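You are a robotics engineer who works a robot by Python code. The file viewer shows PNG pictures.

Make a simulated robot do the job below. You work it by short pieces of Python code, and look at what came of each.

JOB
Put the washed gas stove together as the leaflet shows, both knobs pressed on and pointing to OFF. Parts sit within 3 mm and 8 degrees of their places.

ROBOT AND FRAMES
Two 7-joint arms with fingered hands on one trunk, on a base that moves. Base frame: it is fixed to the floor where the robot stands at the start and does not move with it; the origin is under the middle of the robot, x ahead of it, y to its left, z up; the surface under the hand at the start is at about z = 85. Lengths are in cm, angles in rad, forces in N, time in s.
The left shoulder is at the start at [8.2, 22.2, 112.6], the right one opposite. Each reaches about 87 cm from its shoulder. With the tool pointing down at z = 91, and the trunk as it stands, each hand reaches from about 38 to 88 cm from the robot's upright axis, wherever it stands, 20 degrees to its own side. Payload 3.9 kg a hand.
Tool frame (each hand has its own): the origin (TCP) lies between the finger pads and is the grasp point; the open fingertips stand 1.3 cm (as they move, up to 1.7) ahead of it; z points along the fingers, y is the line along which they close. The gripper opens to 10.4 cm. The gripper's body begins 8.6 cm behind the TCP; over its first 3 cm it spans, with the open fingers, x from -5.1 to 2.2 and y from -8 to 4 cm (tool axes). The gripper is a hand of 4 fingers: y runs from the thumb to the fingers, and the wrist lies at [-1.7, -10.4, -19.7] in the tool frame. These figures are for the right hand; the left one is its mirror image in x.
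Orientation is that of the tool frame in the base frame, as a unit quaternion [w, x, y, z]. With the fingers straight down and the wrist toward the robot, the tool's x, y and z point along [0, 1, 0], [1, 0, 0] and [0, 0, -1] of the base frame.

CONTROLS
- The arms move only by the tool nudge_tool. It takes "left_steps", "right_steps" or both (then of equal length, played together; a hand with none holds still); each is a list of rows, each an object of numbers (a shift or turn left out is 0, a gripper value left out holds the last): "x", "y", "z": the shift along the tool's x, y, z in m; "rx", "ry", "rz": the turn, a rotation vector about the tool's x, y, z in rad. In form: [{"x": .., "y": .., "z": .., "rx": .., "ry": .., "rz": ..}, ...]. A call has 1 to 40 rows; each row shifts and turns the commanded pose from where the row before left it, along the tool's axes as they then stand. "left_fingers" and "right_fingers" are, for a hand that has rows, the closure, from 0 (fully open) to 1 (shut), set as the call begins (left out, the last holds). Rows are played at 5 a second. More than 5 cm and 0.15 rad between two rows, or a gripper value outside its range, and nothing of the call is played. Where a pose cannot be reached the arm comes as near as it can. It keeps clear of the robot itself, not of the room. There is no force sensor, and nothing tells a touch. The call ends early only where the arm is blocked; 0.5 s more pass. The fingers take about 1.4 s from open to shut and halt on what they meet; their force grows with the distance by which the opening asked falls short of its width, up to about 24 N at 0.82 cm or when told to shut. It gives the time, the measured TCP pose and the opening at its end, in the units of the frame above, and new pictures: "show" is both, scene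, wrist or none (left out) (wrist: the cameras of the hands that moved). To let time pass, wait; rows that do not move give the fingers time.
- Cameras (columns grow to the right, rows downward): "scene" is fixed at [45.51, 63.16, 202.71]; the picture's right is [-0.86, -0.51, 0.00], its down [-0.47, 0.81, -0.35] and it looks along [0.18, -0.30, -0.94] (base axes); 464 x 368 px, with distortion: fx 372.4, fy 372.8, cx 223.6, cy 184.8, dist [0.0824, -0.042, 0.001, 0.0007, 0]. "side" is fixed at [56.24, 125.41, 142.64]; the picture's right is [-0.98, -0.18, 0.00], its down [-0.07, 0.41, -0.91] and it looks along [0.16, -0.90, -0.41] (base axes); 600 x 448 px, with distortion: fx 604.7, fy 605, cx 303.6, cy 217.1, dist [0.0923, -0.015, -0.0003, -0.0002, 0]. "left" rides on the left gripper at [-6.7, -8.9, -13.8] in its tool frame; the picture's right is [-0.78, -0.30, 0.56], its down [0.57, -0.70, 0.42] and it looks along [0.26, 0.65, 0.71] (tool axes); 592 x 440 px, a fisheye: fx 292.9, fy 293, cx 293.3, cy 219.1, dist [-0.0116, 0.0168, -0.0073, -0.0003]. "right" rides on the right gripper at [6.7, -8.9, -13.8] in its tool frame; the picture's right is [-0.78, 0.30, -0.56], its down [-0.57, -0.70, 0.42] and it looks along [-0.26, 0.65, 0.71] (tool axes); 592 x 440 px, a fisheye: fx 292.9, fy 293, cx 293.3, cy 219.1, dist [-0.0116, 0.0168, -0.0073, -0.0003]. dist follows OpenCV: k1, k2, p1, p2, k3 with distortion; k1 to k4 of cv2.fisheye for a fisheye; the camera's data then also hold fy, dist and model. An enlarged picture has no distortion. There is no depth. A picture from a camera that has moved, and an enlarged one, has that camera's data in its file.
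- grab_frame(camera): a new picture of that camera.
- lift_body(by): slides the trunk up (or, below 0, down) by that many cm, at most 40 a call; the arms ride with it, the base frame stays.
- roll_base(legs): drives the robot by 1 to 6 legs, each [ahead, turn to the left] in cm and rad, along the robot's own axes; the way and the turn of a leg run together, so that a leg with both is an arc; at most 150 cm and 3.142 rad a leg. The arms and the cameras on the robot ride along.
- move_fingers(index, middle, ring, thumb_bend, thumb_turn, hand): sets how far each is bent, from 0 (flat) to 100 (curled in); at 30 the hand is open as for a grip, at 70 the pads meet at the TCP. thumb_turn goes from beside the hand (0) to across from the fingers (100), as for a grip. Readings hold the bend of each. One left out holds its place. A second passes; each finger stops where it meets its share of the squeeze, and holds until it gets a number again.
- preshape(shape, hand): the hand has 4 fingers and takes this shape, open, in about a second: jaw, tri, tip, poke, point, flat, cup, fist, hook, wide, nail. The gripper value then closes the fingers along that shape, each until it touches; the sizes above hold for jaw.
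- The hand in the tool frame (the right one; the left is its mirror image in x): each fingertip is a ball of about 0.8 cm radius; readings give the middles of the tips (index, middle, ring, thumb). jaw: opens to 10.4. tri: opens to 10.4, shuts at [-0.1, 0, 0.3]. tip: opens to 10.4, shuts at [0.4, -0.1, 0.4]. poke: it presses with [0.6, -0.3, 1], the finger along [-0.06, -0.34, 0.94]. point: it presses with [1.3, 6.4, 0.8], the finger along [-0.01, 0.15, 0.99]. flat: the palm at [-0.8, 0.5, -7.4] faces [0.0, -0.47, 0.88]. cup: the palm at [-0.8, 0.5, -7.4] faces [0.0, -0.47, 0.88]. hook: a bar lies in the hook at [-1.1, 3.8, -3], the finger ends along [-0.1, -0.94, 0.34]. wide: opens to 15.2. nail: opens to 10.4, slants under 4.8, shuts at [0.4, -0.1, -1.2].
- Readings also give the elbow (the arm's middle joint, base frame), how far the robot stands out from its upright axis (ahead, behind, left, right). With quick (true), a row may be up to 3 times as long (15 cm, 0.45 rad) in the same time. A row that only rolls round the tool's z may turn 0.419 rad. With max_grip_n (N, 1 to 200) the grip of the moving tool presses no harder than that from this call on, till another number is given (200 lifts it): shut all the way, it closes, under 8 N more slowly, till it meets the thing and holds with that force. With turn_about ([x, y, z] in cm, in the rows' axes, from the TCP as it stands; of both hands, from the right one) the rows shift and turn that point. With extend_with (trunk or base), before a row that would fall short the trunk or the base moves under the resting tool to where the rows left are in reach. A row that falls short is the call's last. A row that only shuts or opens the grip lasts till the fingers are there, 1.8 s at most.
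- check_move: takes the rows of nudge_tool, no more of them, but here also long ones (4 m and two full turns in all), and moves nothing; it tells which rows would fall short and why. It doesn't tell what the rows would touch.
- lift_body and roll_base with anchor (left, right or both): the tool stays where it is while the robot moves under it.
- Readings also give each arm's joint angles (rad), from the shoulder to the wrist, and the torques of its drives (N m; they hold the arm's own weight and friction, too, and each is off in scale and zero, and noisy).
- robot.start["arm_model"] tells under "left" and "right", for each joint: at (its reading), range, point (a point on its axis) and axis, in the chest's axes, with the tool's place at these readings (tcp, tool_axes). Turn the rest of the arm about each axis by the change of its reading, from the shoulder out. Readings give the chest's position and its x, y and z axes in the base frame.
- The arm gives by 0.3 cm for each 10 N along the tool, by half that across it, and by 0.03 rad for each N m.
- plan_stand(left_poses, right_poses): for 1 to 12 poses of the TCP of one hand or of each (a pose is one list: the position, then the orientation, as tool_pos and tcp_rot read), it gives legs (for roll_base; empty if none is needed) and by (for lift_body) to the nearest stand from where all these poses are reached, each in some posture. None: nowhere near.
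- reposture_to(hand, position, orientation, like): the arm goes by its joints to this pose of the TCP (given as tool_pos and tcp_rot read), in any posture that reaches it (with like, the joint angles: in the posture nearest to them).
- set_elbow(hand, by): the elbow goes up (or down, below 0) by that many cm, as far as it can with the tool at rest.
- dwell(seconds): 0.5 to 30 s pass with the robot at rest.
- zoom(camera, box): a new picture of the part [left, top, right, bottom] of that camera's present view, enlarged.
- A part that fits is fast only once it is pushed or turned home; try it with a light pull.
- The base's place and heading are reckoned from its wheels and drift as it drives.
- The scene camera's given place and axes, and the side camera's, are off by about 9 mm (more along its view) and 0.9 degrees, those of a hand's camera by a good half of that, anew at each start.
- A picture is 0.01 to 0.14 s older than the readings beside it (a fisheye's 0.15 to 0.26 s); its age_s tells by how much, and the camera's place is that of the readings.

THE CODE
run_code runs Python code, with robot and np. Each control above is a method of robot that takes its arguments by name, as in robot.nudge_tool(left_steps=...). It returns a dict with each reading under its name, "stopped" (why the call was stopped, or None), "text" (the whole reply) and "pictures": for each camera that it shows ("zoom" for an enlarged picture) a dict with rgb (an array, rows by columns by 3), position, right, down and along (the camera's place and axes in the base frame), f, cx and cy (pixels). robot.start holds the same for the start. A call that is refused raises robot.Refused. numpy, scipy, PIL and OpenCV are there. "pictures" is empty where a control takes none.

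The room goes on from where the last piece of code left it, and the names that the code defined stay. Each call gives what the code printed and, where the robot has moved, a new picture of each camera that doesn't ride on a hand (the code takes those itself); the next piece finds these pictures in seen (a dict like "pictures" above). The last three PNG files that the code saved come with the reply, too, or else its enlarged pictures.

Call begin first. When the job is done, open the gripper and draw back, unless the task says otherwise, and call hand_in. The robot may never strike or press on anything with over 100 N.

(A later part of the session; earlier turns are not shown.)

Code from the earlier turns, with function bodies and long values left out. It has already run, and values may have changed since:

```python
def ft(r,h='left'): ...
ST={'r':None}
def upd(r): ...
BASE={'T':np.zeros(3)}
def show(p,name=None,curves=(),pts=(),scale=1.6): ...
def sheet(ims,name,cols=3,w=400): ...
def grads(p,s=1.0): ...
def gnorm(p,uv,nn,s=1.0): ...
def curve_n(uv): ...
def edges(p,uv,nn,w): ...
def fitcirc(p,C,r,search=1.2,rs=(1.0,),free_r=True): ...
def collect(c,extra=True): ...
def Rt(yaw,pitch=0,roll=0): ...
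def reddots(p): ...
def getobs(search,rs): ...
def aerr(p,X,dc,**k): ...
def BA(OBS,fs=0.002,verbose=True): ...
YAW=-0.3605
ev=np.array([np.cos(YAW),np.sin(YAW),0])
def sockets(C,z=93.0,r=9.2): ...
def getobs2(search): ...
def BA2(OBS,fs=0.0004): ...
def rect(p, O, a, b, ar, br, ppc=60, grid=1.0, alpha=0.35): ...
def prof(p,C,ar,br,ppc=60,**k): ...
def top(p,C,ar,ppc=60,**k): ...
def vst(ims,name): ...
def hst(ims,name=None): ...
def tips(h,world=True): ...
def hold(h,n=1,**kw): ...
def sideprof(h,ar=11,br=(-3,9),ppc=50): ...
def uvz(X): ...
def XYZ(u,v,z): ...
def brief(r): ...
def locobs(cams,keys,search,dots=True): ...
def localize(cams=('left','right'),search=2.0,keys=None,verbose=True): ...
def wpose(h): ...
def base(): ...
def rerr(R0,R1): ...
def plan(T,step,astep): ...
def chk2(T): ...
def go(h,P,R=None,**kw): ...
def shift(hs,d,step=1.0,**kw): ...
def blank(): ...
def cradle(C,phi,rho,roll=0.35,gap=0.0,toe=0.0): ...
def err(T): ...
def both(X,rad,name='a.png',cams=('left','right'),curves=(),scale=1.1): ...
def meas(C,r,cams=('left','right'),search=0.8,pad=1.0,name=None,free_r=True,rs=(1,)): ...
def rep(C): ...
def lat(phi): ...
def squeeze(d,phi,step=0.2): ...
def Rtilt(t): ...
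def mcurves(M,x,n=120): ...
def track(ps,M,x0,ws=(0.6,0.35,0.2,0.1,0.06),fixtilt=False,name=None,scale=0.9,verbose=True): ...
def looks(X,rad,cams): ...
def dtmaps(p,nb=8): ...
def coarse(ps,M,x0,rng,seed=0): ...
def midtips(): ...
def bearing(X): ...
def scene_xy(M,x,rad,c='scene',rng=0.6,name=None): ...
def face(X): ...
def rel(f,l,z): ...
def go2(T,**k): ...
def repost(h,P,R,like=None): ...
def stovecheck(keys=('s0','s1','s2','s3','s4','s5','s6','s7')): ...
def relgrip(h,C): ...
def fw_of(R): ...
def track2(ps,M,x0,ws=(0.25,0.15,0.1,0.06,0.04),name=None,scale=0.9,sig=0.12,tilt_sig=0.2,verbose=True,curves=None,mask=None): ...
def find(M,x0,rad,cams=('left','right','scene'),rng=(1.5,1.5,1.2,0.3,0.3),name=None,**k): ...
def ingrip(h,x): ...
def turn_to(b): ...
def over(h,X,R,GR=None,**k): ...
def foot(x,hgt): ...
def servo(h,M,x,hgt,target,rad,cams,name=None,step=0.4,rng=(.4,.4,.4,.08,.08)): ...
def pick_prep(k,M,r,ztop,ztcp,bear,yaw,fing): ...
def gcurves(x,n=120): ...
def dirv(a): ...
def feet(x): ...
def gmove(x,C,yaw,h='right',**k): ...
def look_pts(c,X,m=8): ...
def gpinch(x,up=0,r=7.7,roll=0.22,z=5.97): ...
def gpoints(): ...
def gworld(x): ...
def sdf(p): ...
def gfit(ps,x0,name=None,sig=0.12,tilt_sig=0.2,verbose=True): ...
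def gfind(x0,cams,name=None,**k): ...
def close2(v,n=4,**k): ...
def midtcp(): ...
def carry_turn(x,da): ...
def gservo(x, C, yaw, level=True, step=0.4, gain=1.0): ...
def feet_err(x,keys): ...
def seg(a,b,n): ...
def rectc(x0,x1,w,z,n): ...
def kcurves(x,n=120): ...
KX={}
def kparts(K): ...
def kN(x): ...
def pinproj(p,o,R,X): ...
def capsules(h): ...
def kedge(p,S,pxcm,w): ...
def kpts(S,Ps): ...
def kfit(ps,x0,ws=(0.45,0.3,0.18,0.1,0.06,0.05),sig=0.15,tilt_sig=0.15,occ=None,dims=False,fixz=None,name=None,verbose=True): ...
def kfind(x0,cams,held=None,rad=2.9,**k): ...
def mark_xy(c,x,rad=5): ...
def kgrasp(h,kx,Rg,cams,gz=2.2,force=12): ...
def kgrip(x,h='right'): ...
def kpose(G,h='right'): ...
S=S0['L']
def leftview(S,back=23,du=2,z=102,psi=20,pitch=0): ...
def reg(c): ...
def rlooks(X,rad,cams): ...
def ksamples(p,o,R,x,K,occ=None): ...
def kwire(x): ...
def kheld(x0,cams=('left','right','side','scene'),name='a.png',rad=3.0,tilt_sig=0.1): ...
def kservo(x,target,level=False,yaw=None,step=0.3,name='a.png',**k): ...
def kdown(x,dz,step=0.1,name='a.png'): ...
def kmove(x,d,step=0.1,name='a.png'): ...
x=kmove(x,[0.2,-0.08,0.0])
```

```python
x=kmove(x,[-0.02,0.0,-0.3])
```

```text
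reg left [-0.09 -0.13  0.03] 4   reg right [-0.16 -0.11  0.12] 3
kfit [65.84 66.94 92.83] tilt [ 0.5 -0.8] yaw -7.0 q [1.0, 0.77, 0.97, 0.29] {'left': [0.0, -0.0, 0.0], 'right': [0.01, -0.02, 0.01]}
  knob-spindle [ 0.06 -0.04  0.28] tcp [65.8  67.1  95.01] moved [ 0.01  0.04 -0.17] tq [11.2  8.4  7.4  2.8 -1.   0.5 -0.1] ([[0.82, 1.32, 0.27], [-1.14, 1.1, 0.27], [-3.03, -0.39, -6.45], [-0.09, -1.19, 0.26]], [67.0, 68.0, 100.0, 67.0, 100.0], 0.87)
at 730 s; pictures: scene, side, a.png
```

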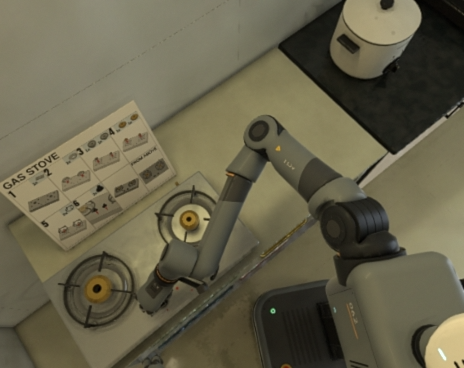

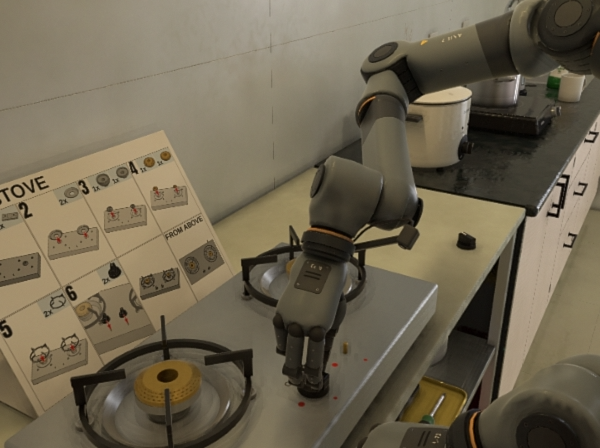

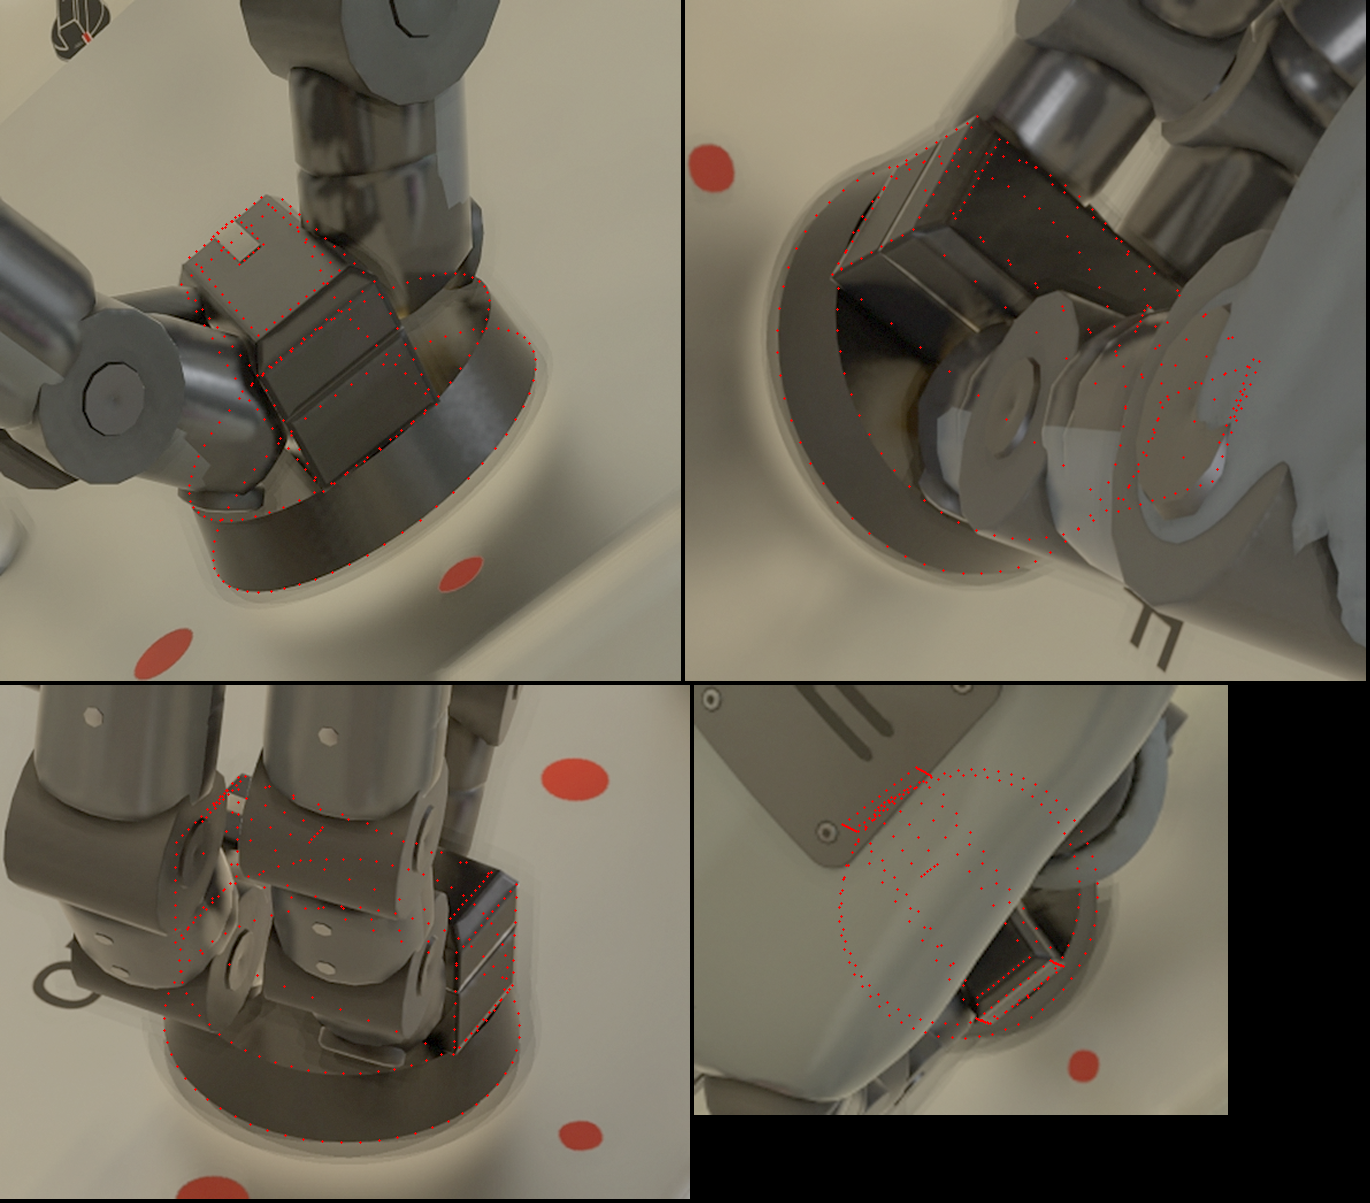

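```python
x=kmove(x,[-0.03,0.0,-0.3])
```

```text
reg left [-0.09 -0.14  0.04] 4   reg right [-0.05 -0.09  0.03] 3
kfit [65.77 66.97 92.6 ] tilt [0.3 0.3] yaw -4.4 q [1.0, 0.65, 1.0, 0.33] {'left': [0.01, 0.01, 0.01], 'right': [-0.0, -0.03, -0.01]}
  knob-spindle [-0.02  0.    0.05] tcp [65.73 67.22 94.66] moved [-0.08  0.11 -0.35] tq [ 8.6  9.2  6.9  2.8 -0.8  0.1 -0.2] ([[0.82, 1.32, 0.27], [-1.18, 1.16, 0.31], [-3.03, -0.39, -6.45], [-0.09, -1.19, 0.26]], [67.0, 68.0, 100.0, 67.0, 100.0], 0.87)
at 732 s; pictures: scene, side, a.png
```

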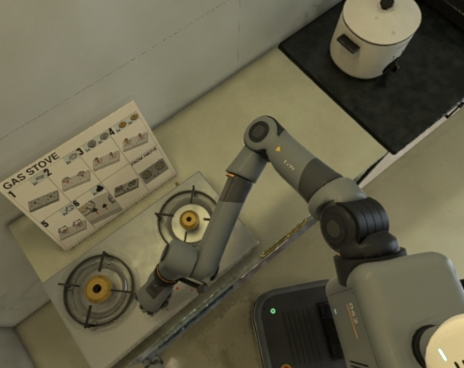

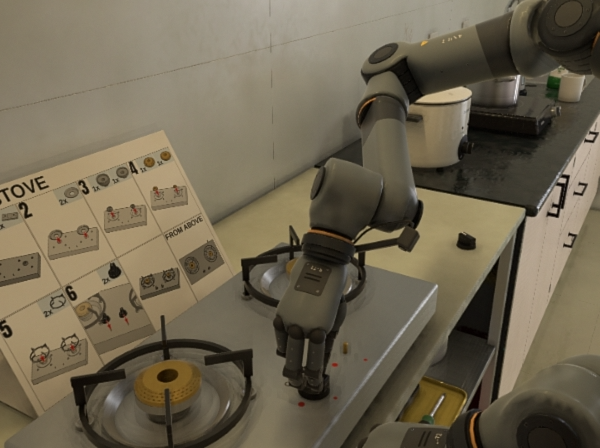

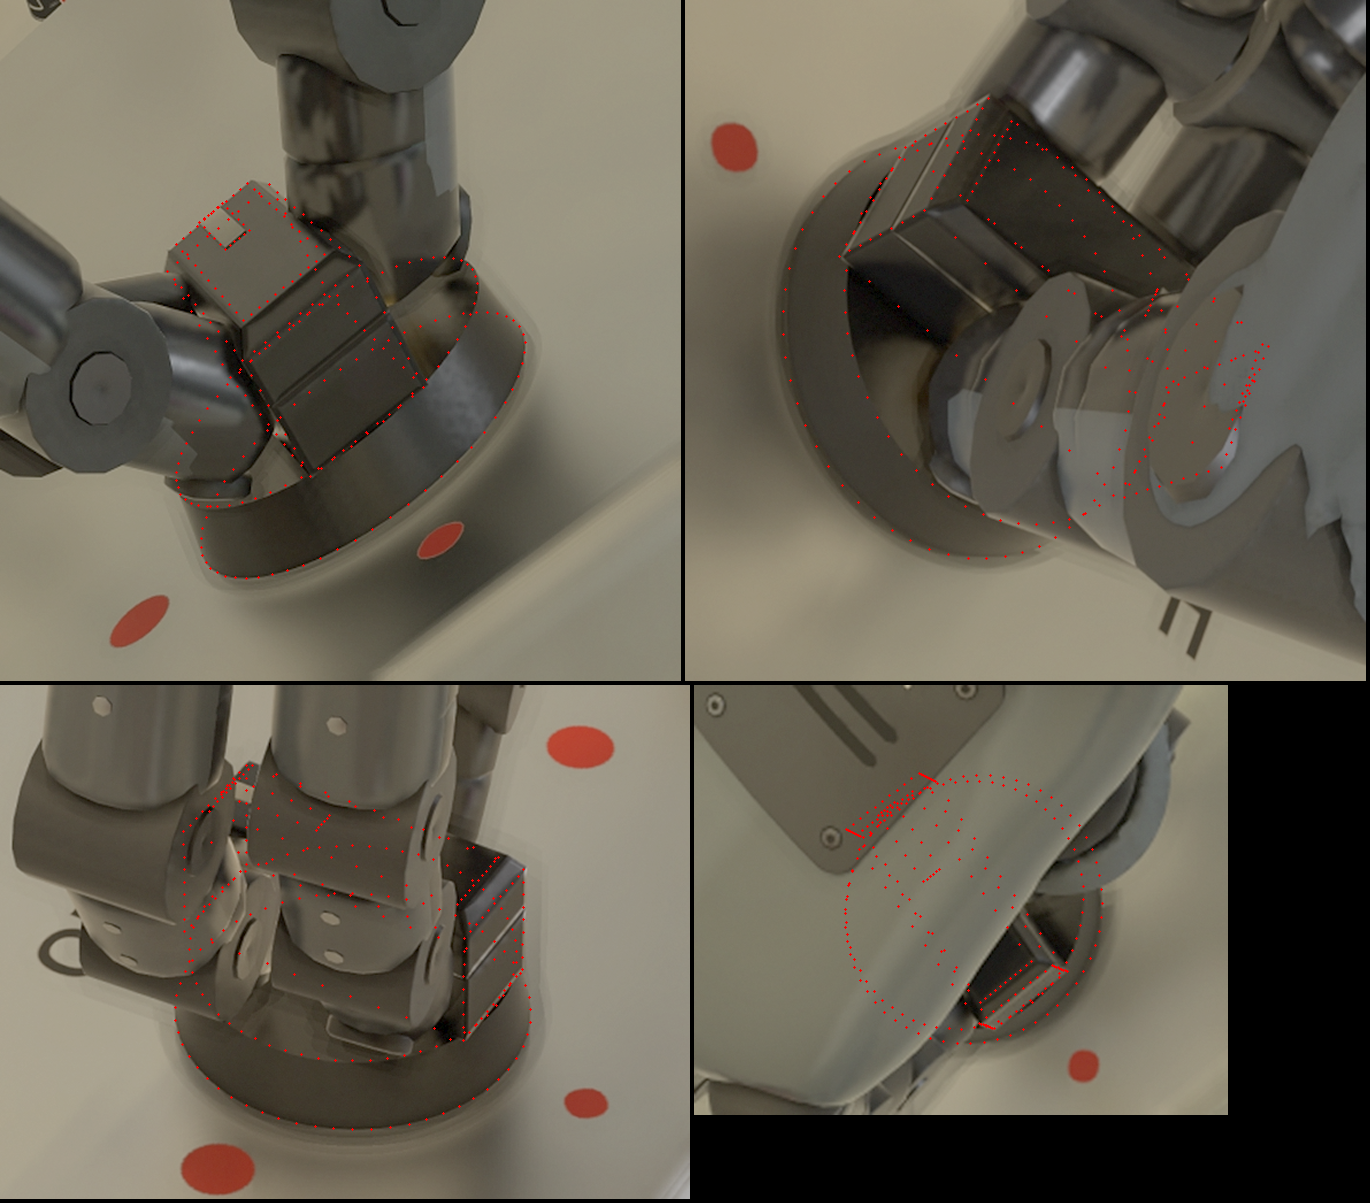

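```python
from scipy.spatial.transform import Rotation as Rot_
print([k for k in ST['r'].keys()])
am=robot.start['arm_model']; print(am['right'])
print({k:ST['r'][k] for k in ST['r'] if 'chest' in k})
```

```text
['stopped', 'text', 't', 'left_tool_pos', 'left_tcp_rot', 'left_gripper_width', 'left_shape', 'left_bend', 'left_fingertips', 'left_joint angles', 'left_joint torques', 'left_elbow', 'right_tool_pos', 'right_tcp_rot', 'right_gripper_width', 'right_shape', 'right_bend', 'right_fingertips', 'right_joint angles', 'right_joint torques', 'right_elbow', 'trunk travel left (down, up)', 'robot x, y, heading', 'stands out', 'chest position', 'chest axes', 'pictures']
{'at': [1.76994, 0.84509, -1.00356, 1.3371, -1.84446, 1.61286, -2.30261], 'range': [[-1.15192, 2.96706], [-0.40143, 2.56563], [-2.56563, 2.56563], [0.03491, 2.51327], [-2.86234, 2.86234], [-2.00713, 2.00713], [-3.00197, 3.00197]], 'point': [[6.98, -15.37, 0.01], [8.99, -21.59, 2.36], [16.26, -25.45, 5.09], [34.19, -31.88, 12.58], [41.93, -25.66, 17.98], [50.04, -4.32, 25.32], [53.35, -4.32, 20.93]], 'axis': [[-0.0001, -0.9554, 0.2954], [0.198, -0.2896, -0.9365], [0.8381, -0.4454, 0.315], [-0.4401, -0.211, 0.8728], [0.5076, 0.7433, 0.4357], [-0.5942, 0.6682, -0.4477], [0.602, 0.0003, -0.7985]], 'slides': [False, False, False, False, False, False, False], 'tcp': [60.48, -2.63, 5.67], 'tool_axes': [[-0.0002, 1.0, 0.0002], [1.0, 0.0002, 0.0002], [0.0002, 0.0002, -1.0]]}
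{'chest position': [13.69, 45.54, 130.75], 'chest axes': [[0.7213, 0.6926, 0.0001], [-0.6926, 0.7213, -0.0004], [-0.0003, 0.0002, 1.0]]}
at 732 s; pictures: none, as the robot has not moved
```

```python
def jac(h='right'):
    m=robot.start['arm_model'][h]; q=np.array(ST['r'][h+'_joint angles'])-np.array(m['at'])
    pts=np.array(m['point'],float); ax=np.array(m['axis'],float); tcp=np.array(m['tcp'],float)
    for i in range(7):
        Rm=Rot_.from_rotvec(ax[i]*q[i]).as_matrix(); p=pts[i].copy()
        pts[i+1:]=(pts[i+1:]-p)@Rm.T+p; ax[i+1:]=ax[i+1:]@Rm.T; tcp=Rm@(tcp-p)+p
    C=np.array(ST['r']['chest axes']).T
    return np.array([C@np.cross(ax[i],tcp-pts[i]) for i in range(7)])/100, C@tcp+np.array(ST['r']['chest position'])
def tq(h='right',n=3):
    T=[]
    for i in range(n): upd(robot.dwell(seconds=0.5)); T.append(ST['r'][h+'_joint torques'])
    return np.mean(T,0)
def force(t0,h='right',n=2):
    J,_=jac(h); return np.round(np.linalg.lstsq(J,tq(h,n)-t0,rcond=None)[0],1)
J,t=jac(); print(np.round(J,2),t,ST['r']['right_tool_pos'])
T0=np.array([10.8,7.6,7.8,3.2,-0.95,0.7,-0.13])
print('F',force(T0))
x=kmove(x,[0,-0.05,-0.4]); print('F',force(T0))
```

```text
[[ 0.16  0.34  0.43]
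 [ 0.4  -0.33  0.03]
 [ 0.26  0.22  0.42]
 [-0.46  0.16  0.19]
 [-0.14 -0.04 -0.08]
 [-0.08  0.18  0.09]
 [-0.03  0.02  0.01]] [64.19 68.29 94.88] [64.18, 68.34, 94.66]
F [ 0.1 -2.9 -1.5]
   reg left [-0.03 -0.16  0.01] 4   reg right [-0.   -0.22  0.03] 3
kfit [65.77 66.98 92.6 ] tilt [0.5 0.3] yaw 4.4 q [1.0, 0.62, 0.95, 0.33] {'left': [0.01, 0.0, 0.02], 'right': [-0.0, -0.03, -0.01]}
  knob-spindle [-0.02  0.    0.05] tcp [65.74 67.18 94.64] moved [ 0.01 -0.01 -0.02] tq [ 6.6  8.4  4.2  1.4 -0.4 -0.6 -0.3] ([[0.82, 1.32, 0.27], [-1.18, 1.16, 0.31], [-3.03, -0.39, -6.45], [-0.06, -1.19, 0.33]], [67.0, 68.0, 100.0, 68.0, 100.0], 0.88)
F [ 1.4 -1.9 -8. ]
at 736 s; pictures: scene, side, a.png
```

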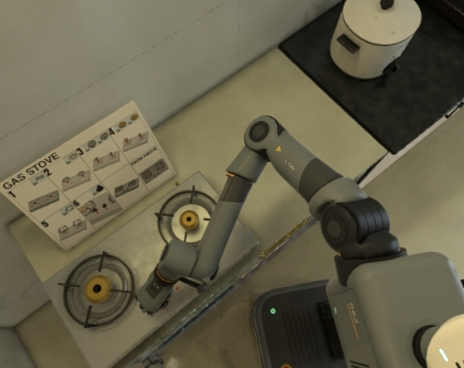

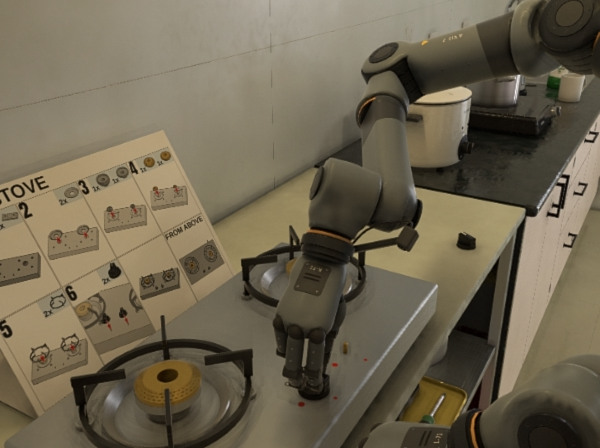

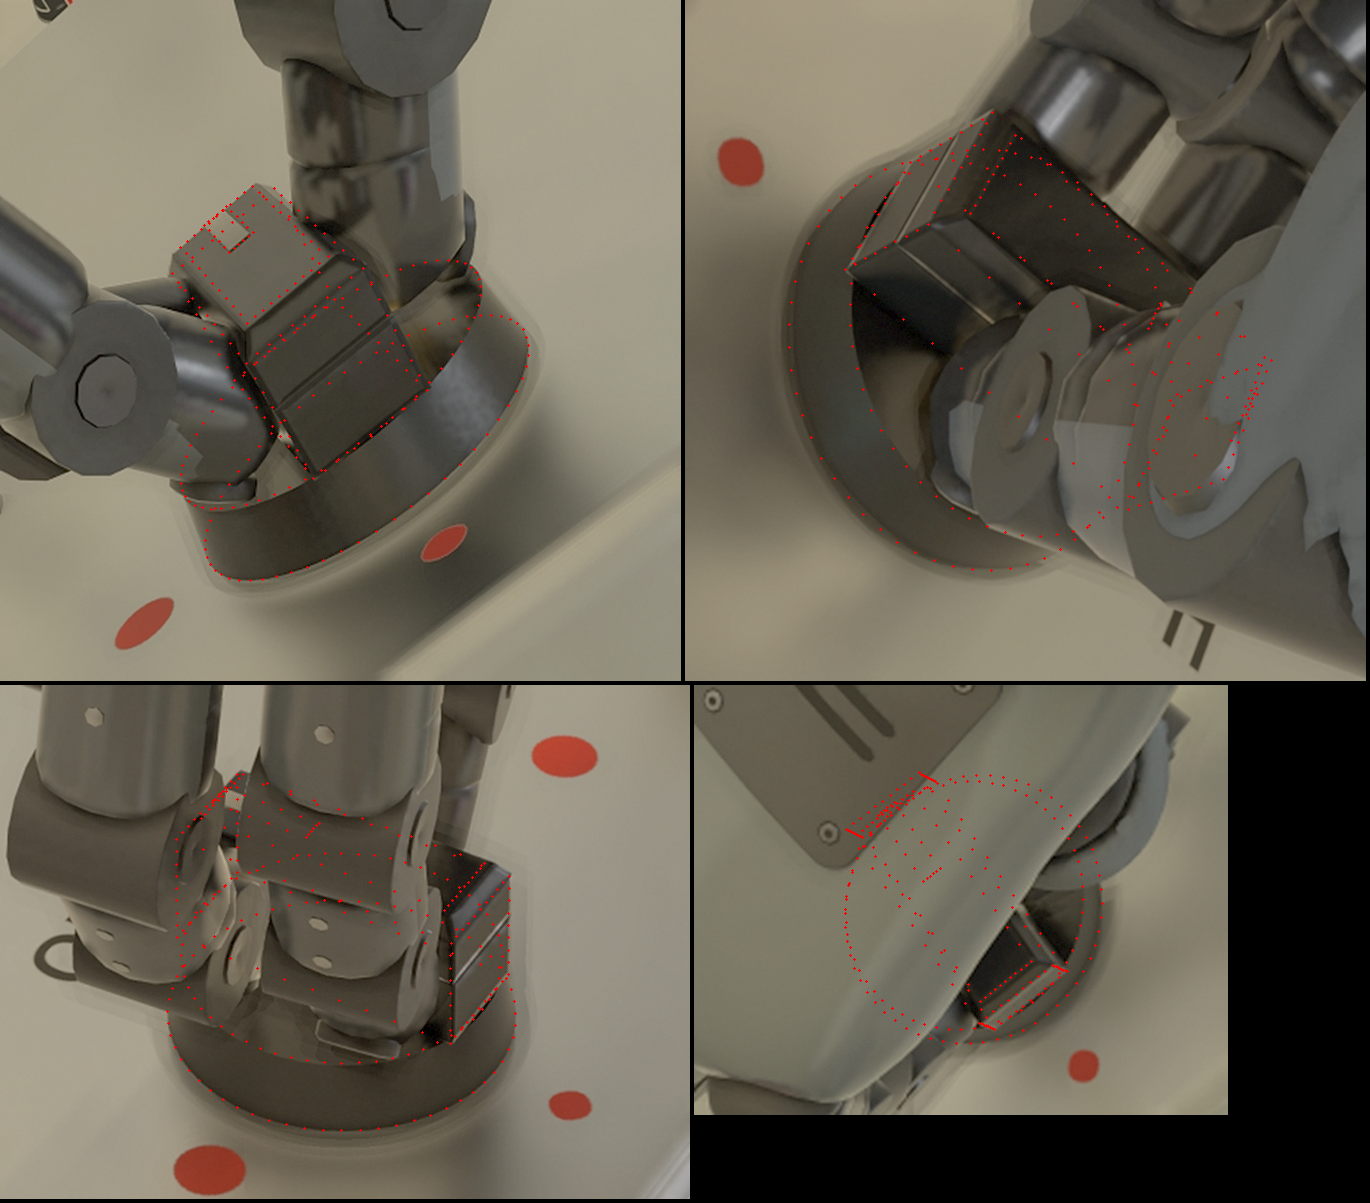

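```python
x=kmove(x,[0,0,-0.35],name=None); print('F',force(T0))
x=kmove(x,[0,0,-0.3]); print('F',force(T0))
```

```text
reg left [-0.07 -0.27  0.05] 4   reg right [-0.16 -0.06  0.06] 3
kfit [65.77 66.97 92.6 ] tilt [0.3 0.2] yaw -0.3 q [1.0, 0.69, 0.95, 0.28] {'left': [0.01, 0.01, 0.02], 'right': [-0.0, -0.03, -0.01]}
  knob-spindle [-0.02  0.    0.05] tcp [65.73 67.19 94.63] moved [-0.01  0.01 -0.01] tq [ 4.9  7.3  2.2  0.8 -0.  -0.5 -0.3] ([[0.82, 1.32, 0.27], [-1.18, 1.16, 0.31], [-3.03, -0.39, -6.45], [-0.06, -1.19, 0.33]], [67.0, 68.0, 100.0, 68.0, 100.0], 0.88)
F [  0.2  -0.6 -12.8]
   reg left [-0.06 -0.27  0.06] 4   reg right [-0.16 -0.06  0.05] 3
kfit [65.77 66.98 92.6 ] tilt [0.5 0.3] yaw 4.9 q [1.0, 0.65, 0.95, 0.3] {'left': [0.01, 0.0, 0.02], 'right': [-0.0, -0.03, -0.01]}
  knob-spindle [-0.02  0.01  0.05] tcp [65.71 67.18 94.62] moved [-0.02 -0.02 -0.01] tq [ 4.1  6.6  1.1 -0.3  0.2 -0.6 -0.4] ([[0.74, 1.42, 0.21], [-1.18, 1.16, 0.31], [-3.03, -0.39, -6.45], [-0.06, -1.19, 0.33]], [67.0, 67.0, 100.0, 67.0, 100.0], 0.93)
F [  0.4   2.2 -17. ]
at 741 s; pictures: scene, side, a.png
```

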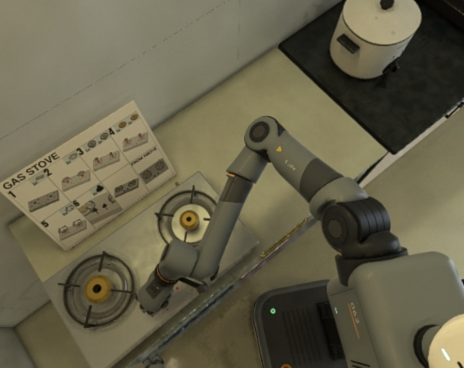

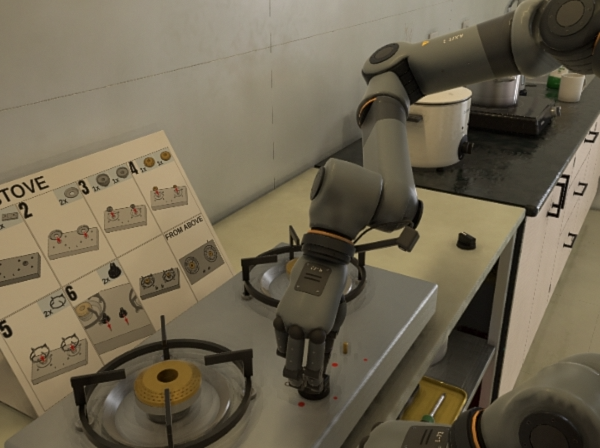

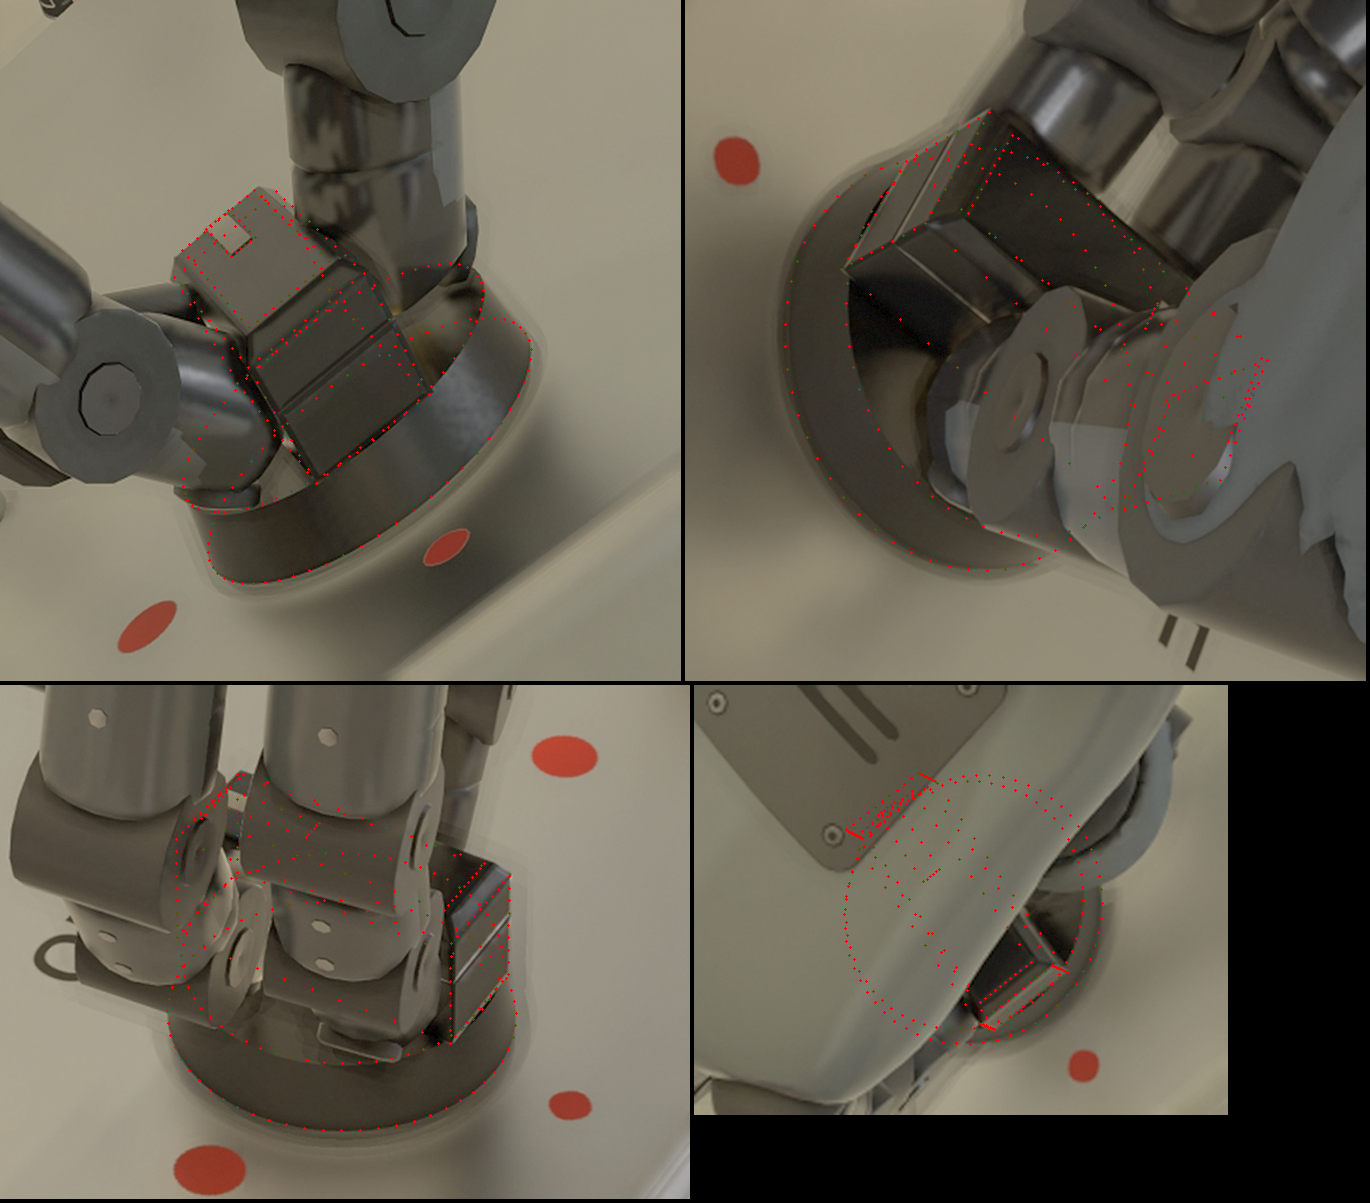

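```python
x=kmove(x,[0,0,1.0],step=0.2,name=None); print('F',force(T0))
x=kmove(x,[0,0,0.2],name=None); print('F',force(T0))
x=kmove(x,[0,0,0.15]); print('F',force(T0))
```

```text
reg left [-0.13 -0.21  0.07] 4   reg right [ 0.01 -0.19 -0.  ] 3
kfit [65.77 66.98 92.6 ] tilt [0.3 0.3] yaw 4.7 q [1.0, 0.65, 0.95, 0.29] {'left': [0.01, 0.0, 0.02], 'right': [-0.01, -0.03, -0.01]}
  knob-spindle [-0.02  0.01  0.05] tcp [65.71 67.01 94.69] moved [-0.01 -0.17  0.07] tq [ 9.   8.9  7.   1.8 -0.9 -0.  -0.3] ([[0.74, 1.42, 0.21], [-1.15, 1.23, 0.43], [-3.03, -0.39, -6.45], [0.01, -1.14, 0.39]], [66.0, 67.0, 100.0, 68.0, 100.0], 0.94)
F [ 0.9 -2.3 -2.4]
   reg left [-0.13 -0.22  0.06] 4   reg right [ 0.01 -0.19 -0.  ] 3
kfit [65.77 66.98 92.6 ] tilt [0.5 0.4] yaw 4.5 q [1.0, 0.65, 0.95, 0.28] {'left': [0.01, 0.0, 0.02], 'right': [-0.01, -0.03, -0.01]}
  knob-spindle [-0.02  0.    0.05] tcp [65.72 66.99 94.72] moved [ 0.01 -0.02  0.03] tq [10.3  8.7  7.6  2.1 -1.1  0.1 -0.2] ([[0.74, 1.42, 0.21], [-1.15, 1.23, 0.43], [-3.03, -0.39, -6.45], [0.01, -1.14, 0.39]], [66.0, 67.0, 100.0, 68.0, 100.0], 0.96)
F [ 0.8 -3.4  0.9]
   reg left [-0.13 -0.21  0.06] 4   reg right [-0.12 -0.15  0.04] 3
kfit [65.77 66.98 92.6 ] tilt [0.4 0.3] yaw 4.2 q [1.0, 0.65, 0.95, 0.32] {'left': [0.01, -0.0, 0.02], 'right': [-0.01, -0.03, -0.01]}
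  knob-spindle [-0.02  0.01  0.05] tcp [65.73 66.99 94.74] moved [ 0.02 -0.    0.02] tq [11.3  9.7  8.4  2.  -1.4 -0.  -0.3] ([[0.74, 1.42, 0.21], [-1.15, 1.23, 0.43], [-3.03, -0.39, -6.45], [0.01, -1.14, 0.39]], [66.0, 67.0, 100.0, 68.0, 100.0], 0.96)
F [ 2.6 -3.4  2.8]
at 748 s; pictures: scene, side, a.png
```

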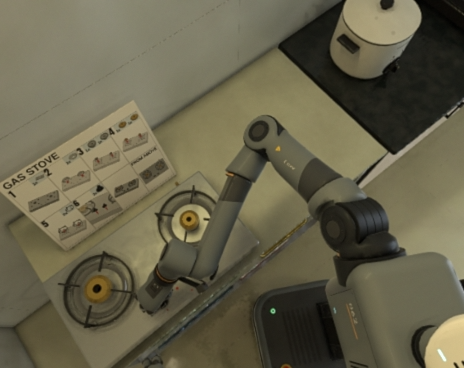

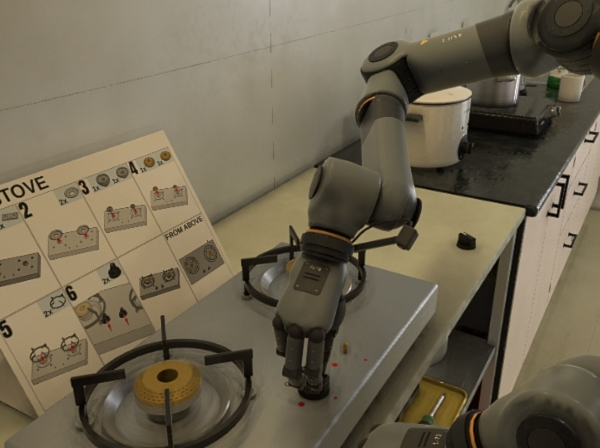

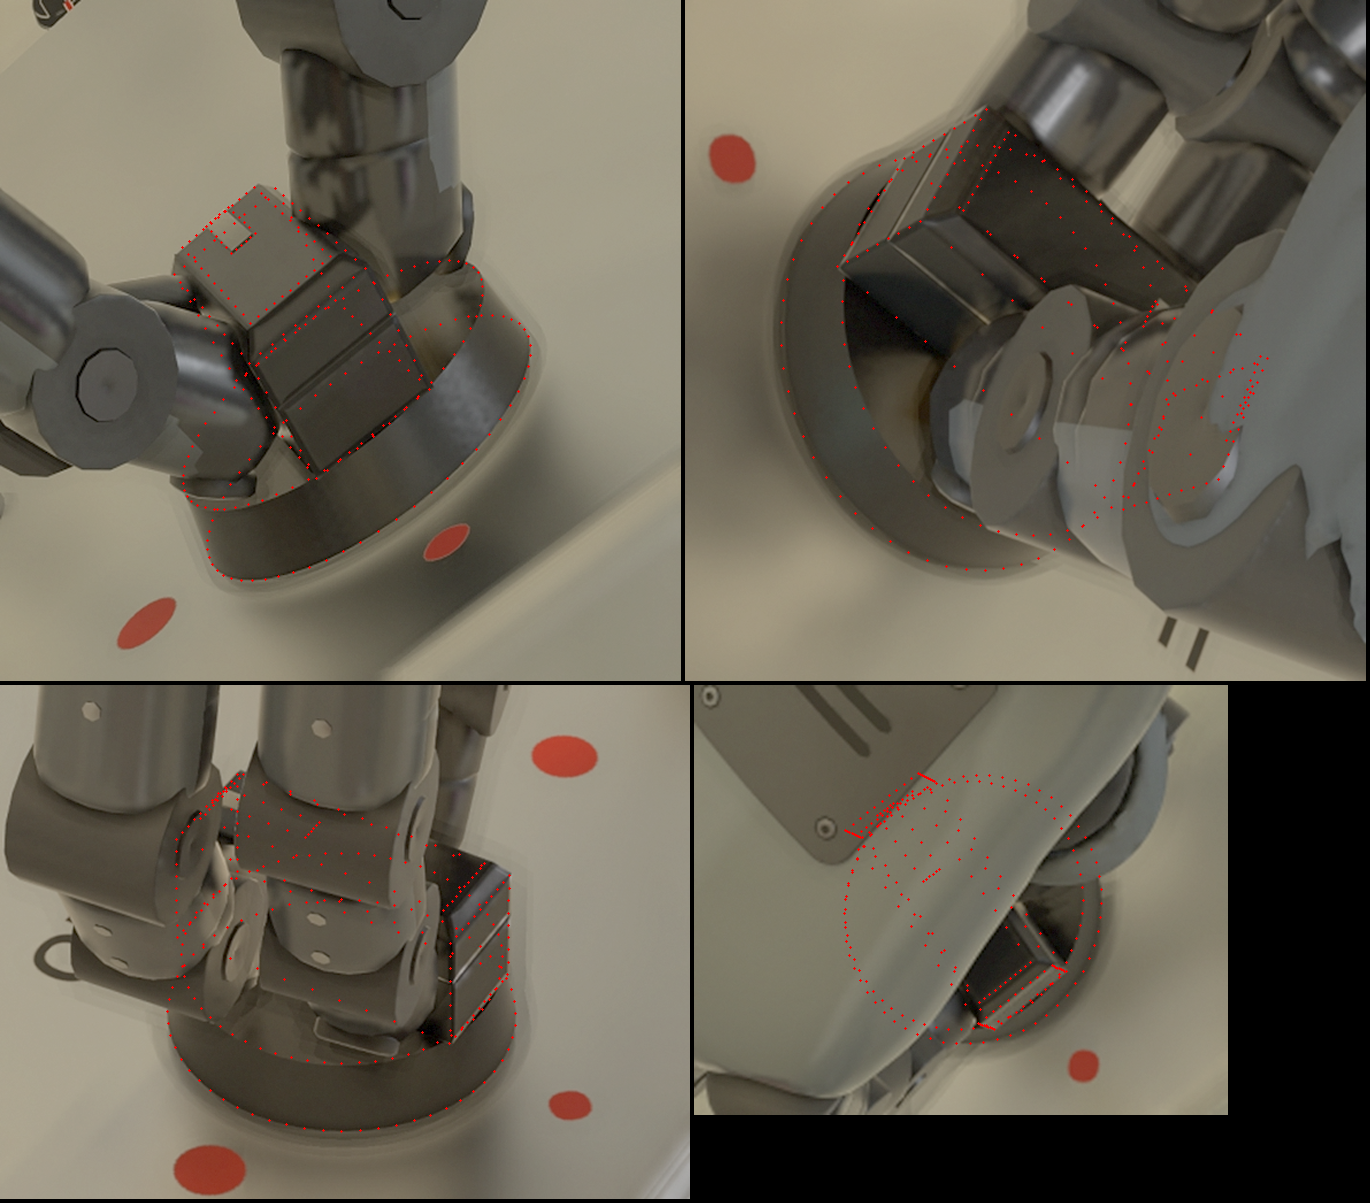

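```python
x=kmove(x,[-0.05,0.12,0.1],name=None); print('F',force(T0))
x=kmove(x,[0,0,-0.35],name=None); print('F',force(T0))
hold('right',6,right_fingers=0.68); print(ft(ST['r'],'right'))
shift('right',[0,0,3],step=0.5); shift('right',[0,0,6],step=1.5); upd(robot.dwell(seconds=0.5))
xk=kfind(np.r_[S+[0,0,0.05],0,0,YAW],('left','right','side','scene'),name='a.png'); print(xk[:3]-S,np.degrees(xk[5]-YAW))
```

```text
reg left [-0.19 -0.24  0.  ] 4   reg right [-0.08 -0.21  0.15] 3
kfit [65.77 66.98 92.6 ] tilt [0.5 0.3] yaw 4.4 q [1.0, 0.65, 1.0, 0.28] {'left': [0.01, 0.0, 0.02], 'right': [-0.01, -0.03, -0.01]}
  knob-spindle [-0.02  0.    0.05] tcp [65.79 66.96 94.83] moved [ 0.05 -0.02  0.09] tq [12.2  8.6  9.8  3.1 -1.6  0.8 -0.1] ([[0.74, 1.42, 0.21], [-1.13, 1.16, 0.4], [-3.03, -0.39, -6.45], [0.01, -1.14, 0.39]], [66.0, 67.0, 100.0, 68.0, 100.0], 0.95)
F [2.4 0.5 5.6]
   reg left [-0.05 -0.13  0.01] 4   reg right [-0.04 -0.13  0.11] 3
kfit [65.77 66.97 92.6 ] tilt [0.4 0.4] yaw 0.6 q [1.0, 0.68, 1.0, 0.35] {'left': [0.02, 0.01, 0.02], 'right': [-0.01, -0.03, -0.01]}
  knob-spindle [-0.02  0.    0.05] tcp [65.78 66.98 94.77] moved [-0.01  0.01 -0.07] tq [11.4  7.9  7.7  2.7 -0.9  0.7 -0.1] ([[0.74, 1.42, 0.21], [-1.13, 1.16, 0.4], [-3.03, -0.39, -6.45], [0.01, -1.14, 0.39]], [66.0, 67.0, 100.0, 68.0, 100.0], 0.95)
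F [ 0.3  0.3 -1.7]
([[0.9, 2.43, 0.39], [-1.04, 2.46, 0.39], [-2.98, -0.64, -5.4], [-0.15, -2.48, 0.23]], [57.0, 57.0, 95.0, 58.0, 100.0], 3.2)
kfit [65.76 66.99 92.64] tilt [0.2 0.3] yaw 0.9 q [0.95, 0.91, 0.99, 0.6] {'left': [0.03, 0.14, -0.0], 'right': [-0.09, 0.03, 0.13]}
[-0.02  0.02  0.09] 0.9406962562819428
at 759 s; pictures: scene, side
```

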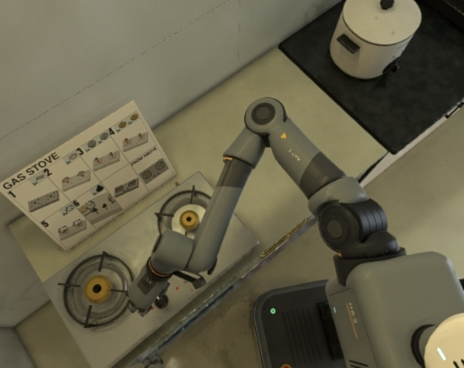

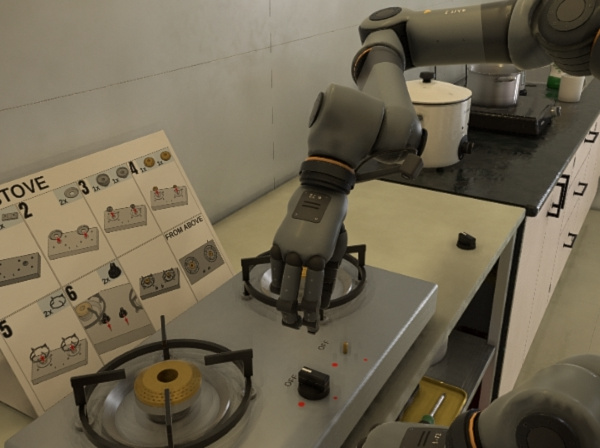

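```python
ps=ST['ps']; 
ims=[]
for p in ps:
    q=dict(p); q['rgb']=(255*(p['rgb']/255.)**0.6).astype(np.uint8); ims.append(show(q,curves=[kwire(xk)+ST['nu'][p['cam']]],scale=1.0))
vst([hst(ims[:2]),hst(ims[2:])],'a.png')
print('left',uvz(wpose('left')[0]))
shift('left',np.array([0,0,22.])-4*ev,step=3)
go('left',rel(50,28,118),Rt(base()[1]))
shift('right',[0,0,4],step=2)
go('right',rel(48,-20,108),Rt(base()[1]+0.55))
print(wpose('left')[0],wpose('right')[0], np.round(ST['r']['right_joint angles'],2), ST['r']['stands out'])
```

```text
left [[95.83 24.   90.75]]
go {'left': ([0.12, 0.12, -0.06], 0.003)}
go {'right': ([0.08, 0.08, -0.07], 0.003)}
[ 33.72 100.63 117.88] [ 63.95  63.47 107.93] [ 0.53  1.62 -0.72  2.44  1.09 -0.8   0.62] [56.0, 24.1, 57.4, 57.6]
at 766 s; pictures: scene, side, a.png
```

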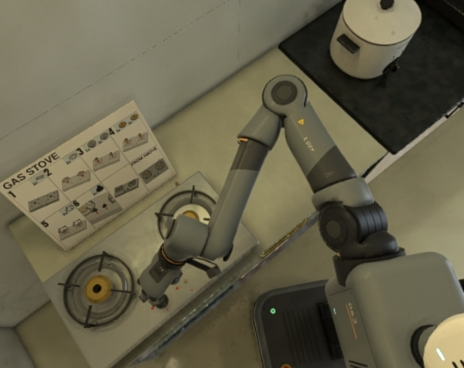

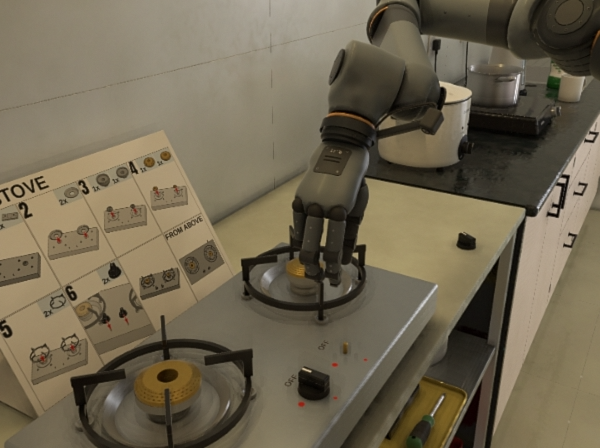

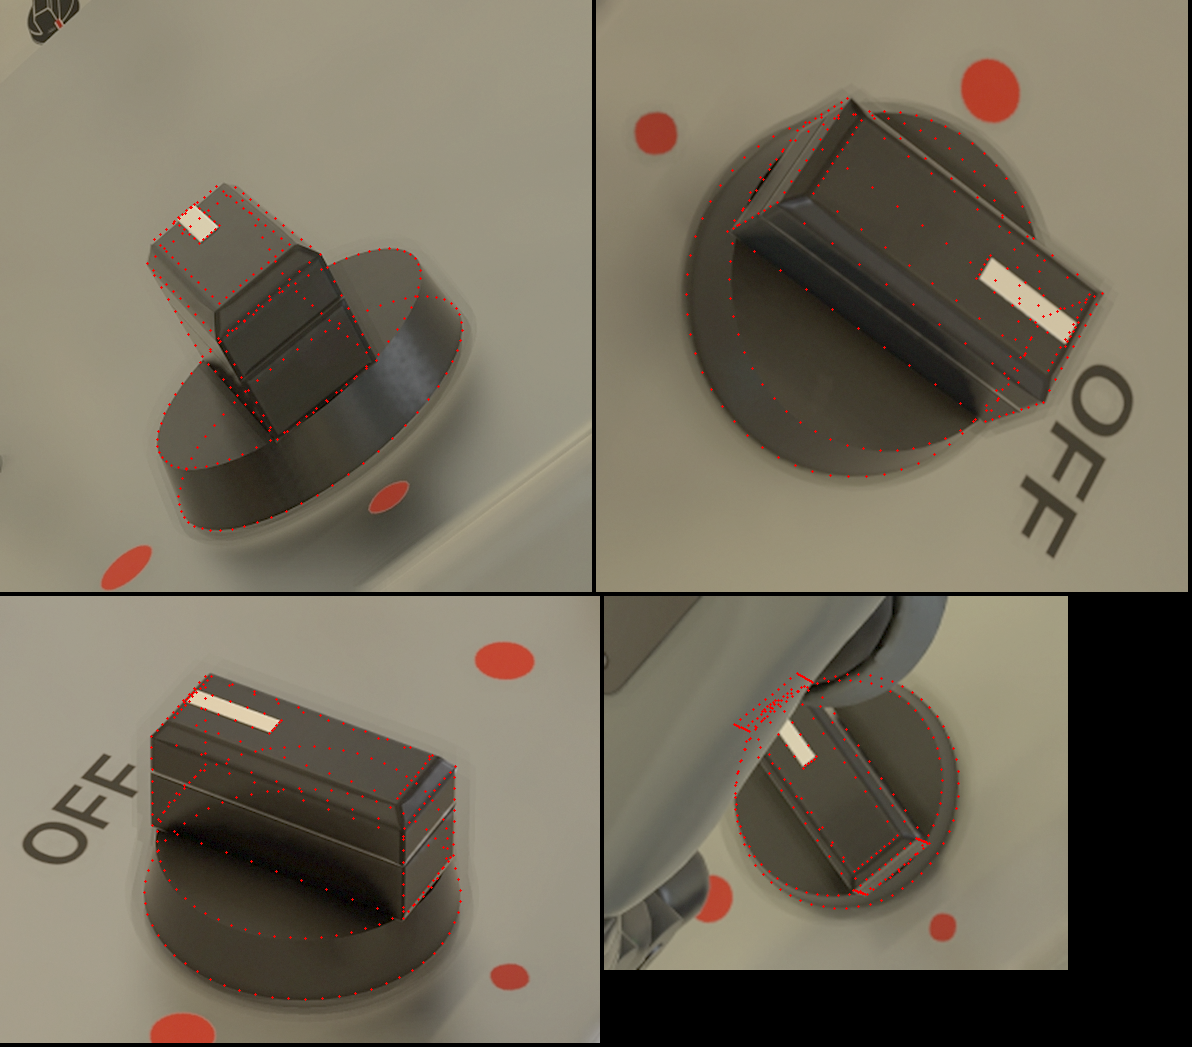

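```python
turn_to(np.radians(10))
k=KX['k1']; Rg=Rt(k[5]+np.pi/2)
print(base(), np.degrees(k[5]-YAW))
go('right',k[:3]+[0,0,22],Rg,right_fingers=0.62)
go('right',k[:3]+[0,0,14],Rg)
print(np.round(ST['r']['right_joint angles'],2))
d=mark_xy('right',k); print('mark offset',d, 'side', mark_xy('side',k))
```

```text
['robot x, y, heading: [13.85, 45.31, -0.17]'] [[48.34 -2.7   0.  ]]
(array([14.53, 46.18,  0.  ]), np.float64(-0.2093499991931598)) -31.073327631660693
go {'right': ([0.01, -0.0, 0.03], 0.005)}
go {'right': ([-0.1, 0.17, -0.03], 0.005)}
[ 0.04  2.17 -0.61  2.46  2.26 -0.18 -0.81]
mark offset [0.17 0.19 0.  ] side [-0.05  0.01  0.  ]
at 773 s; pictures: scene, side, 2241_zoom.png, 2243_zoom.png
```

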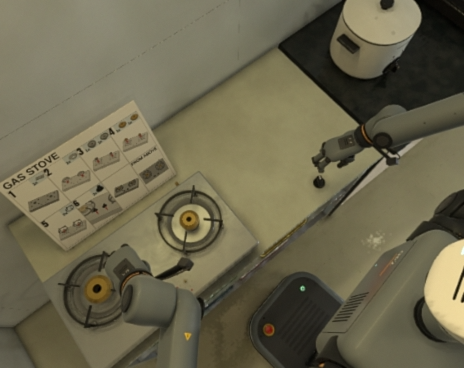

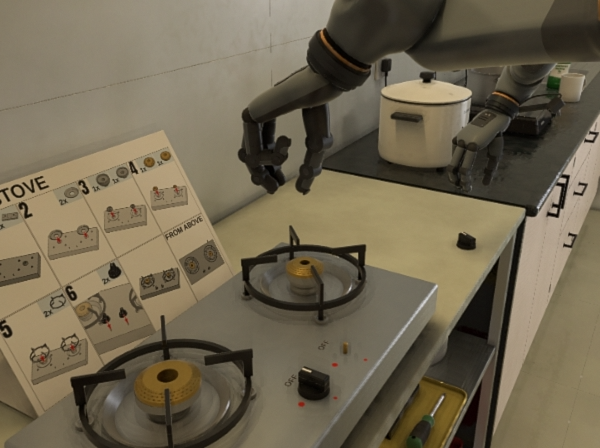

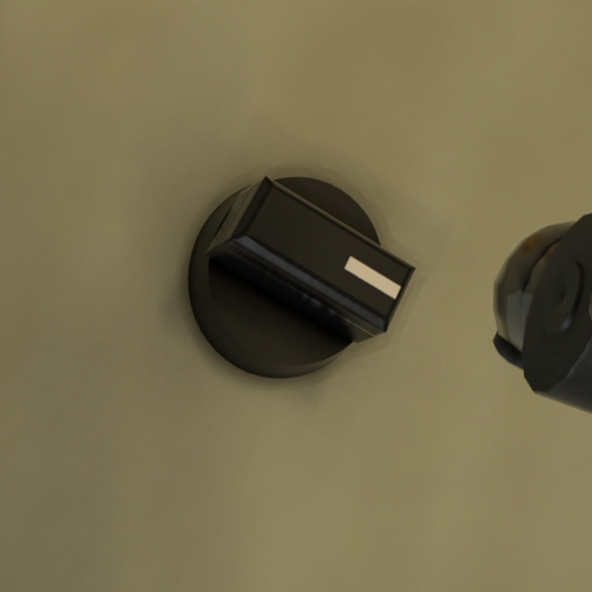

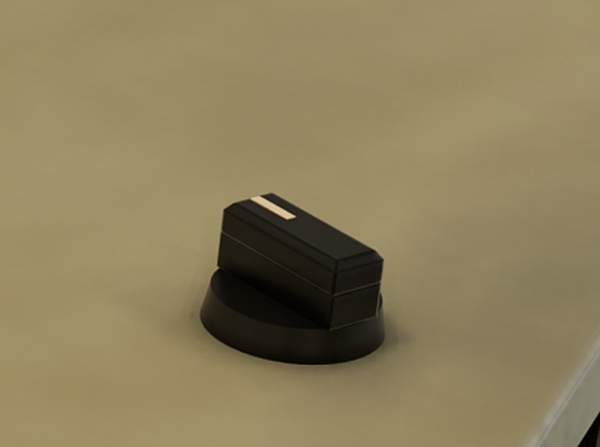

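```python
BASE['T'][:2]-=d[:2]
go('right',k[:3]+[0,0,9],Rg,step=1.5); print(np.round(ST['r']['right_joint angles'],2))
go('right',k[:3]+[0,0,5.2],Rg,step=1.0); print(np.round(ST['r']['right_joint angles'],2))
upd(robot.dwell(seconds=0.5))
xx=kfind(k,('right','side','scene')); print(xx-k)
```

```text
go {'right': ([0.09, 0.12, 0.1], 0.005)}
[-0.71  2.18 -0.04  2.37  1.92  0.02 -0.53]
go {'right': ([0.06, -0.02, 0.07], 0.006)}
[-1.12  2.3   0.24  2.26  1.89  0.18 -0.5 ]
kfit [43.18  9.15 85.03] tilt [ 0.1 -0. ] yaw -31.1 q [0.91, 0.94, 0.77] {'right': [-0.1, 0.03, -0.18]}
[ 0.    0.01  0.02  0.   -0.   -0.  ]
at 779 s; pictures: scene, side, 2253_zoom.png, 2255_zoom.png, 2257_zoom.png
```

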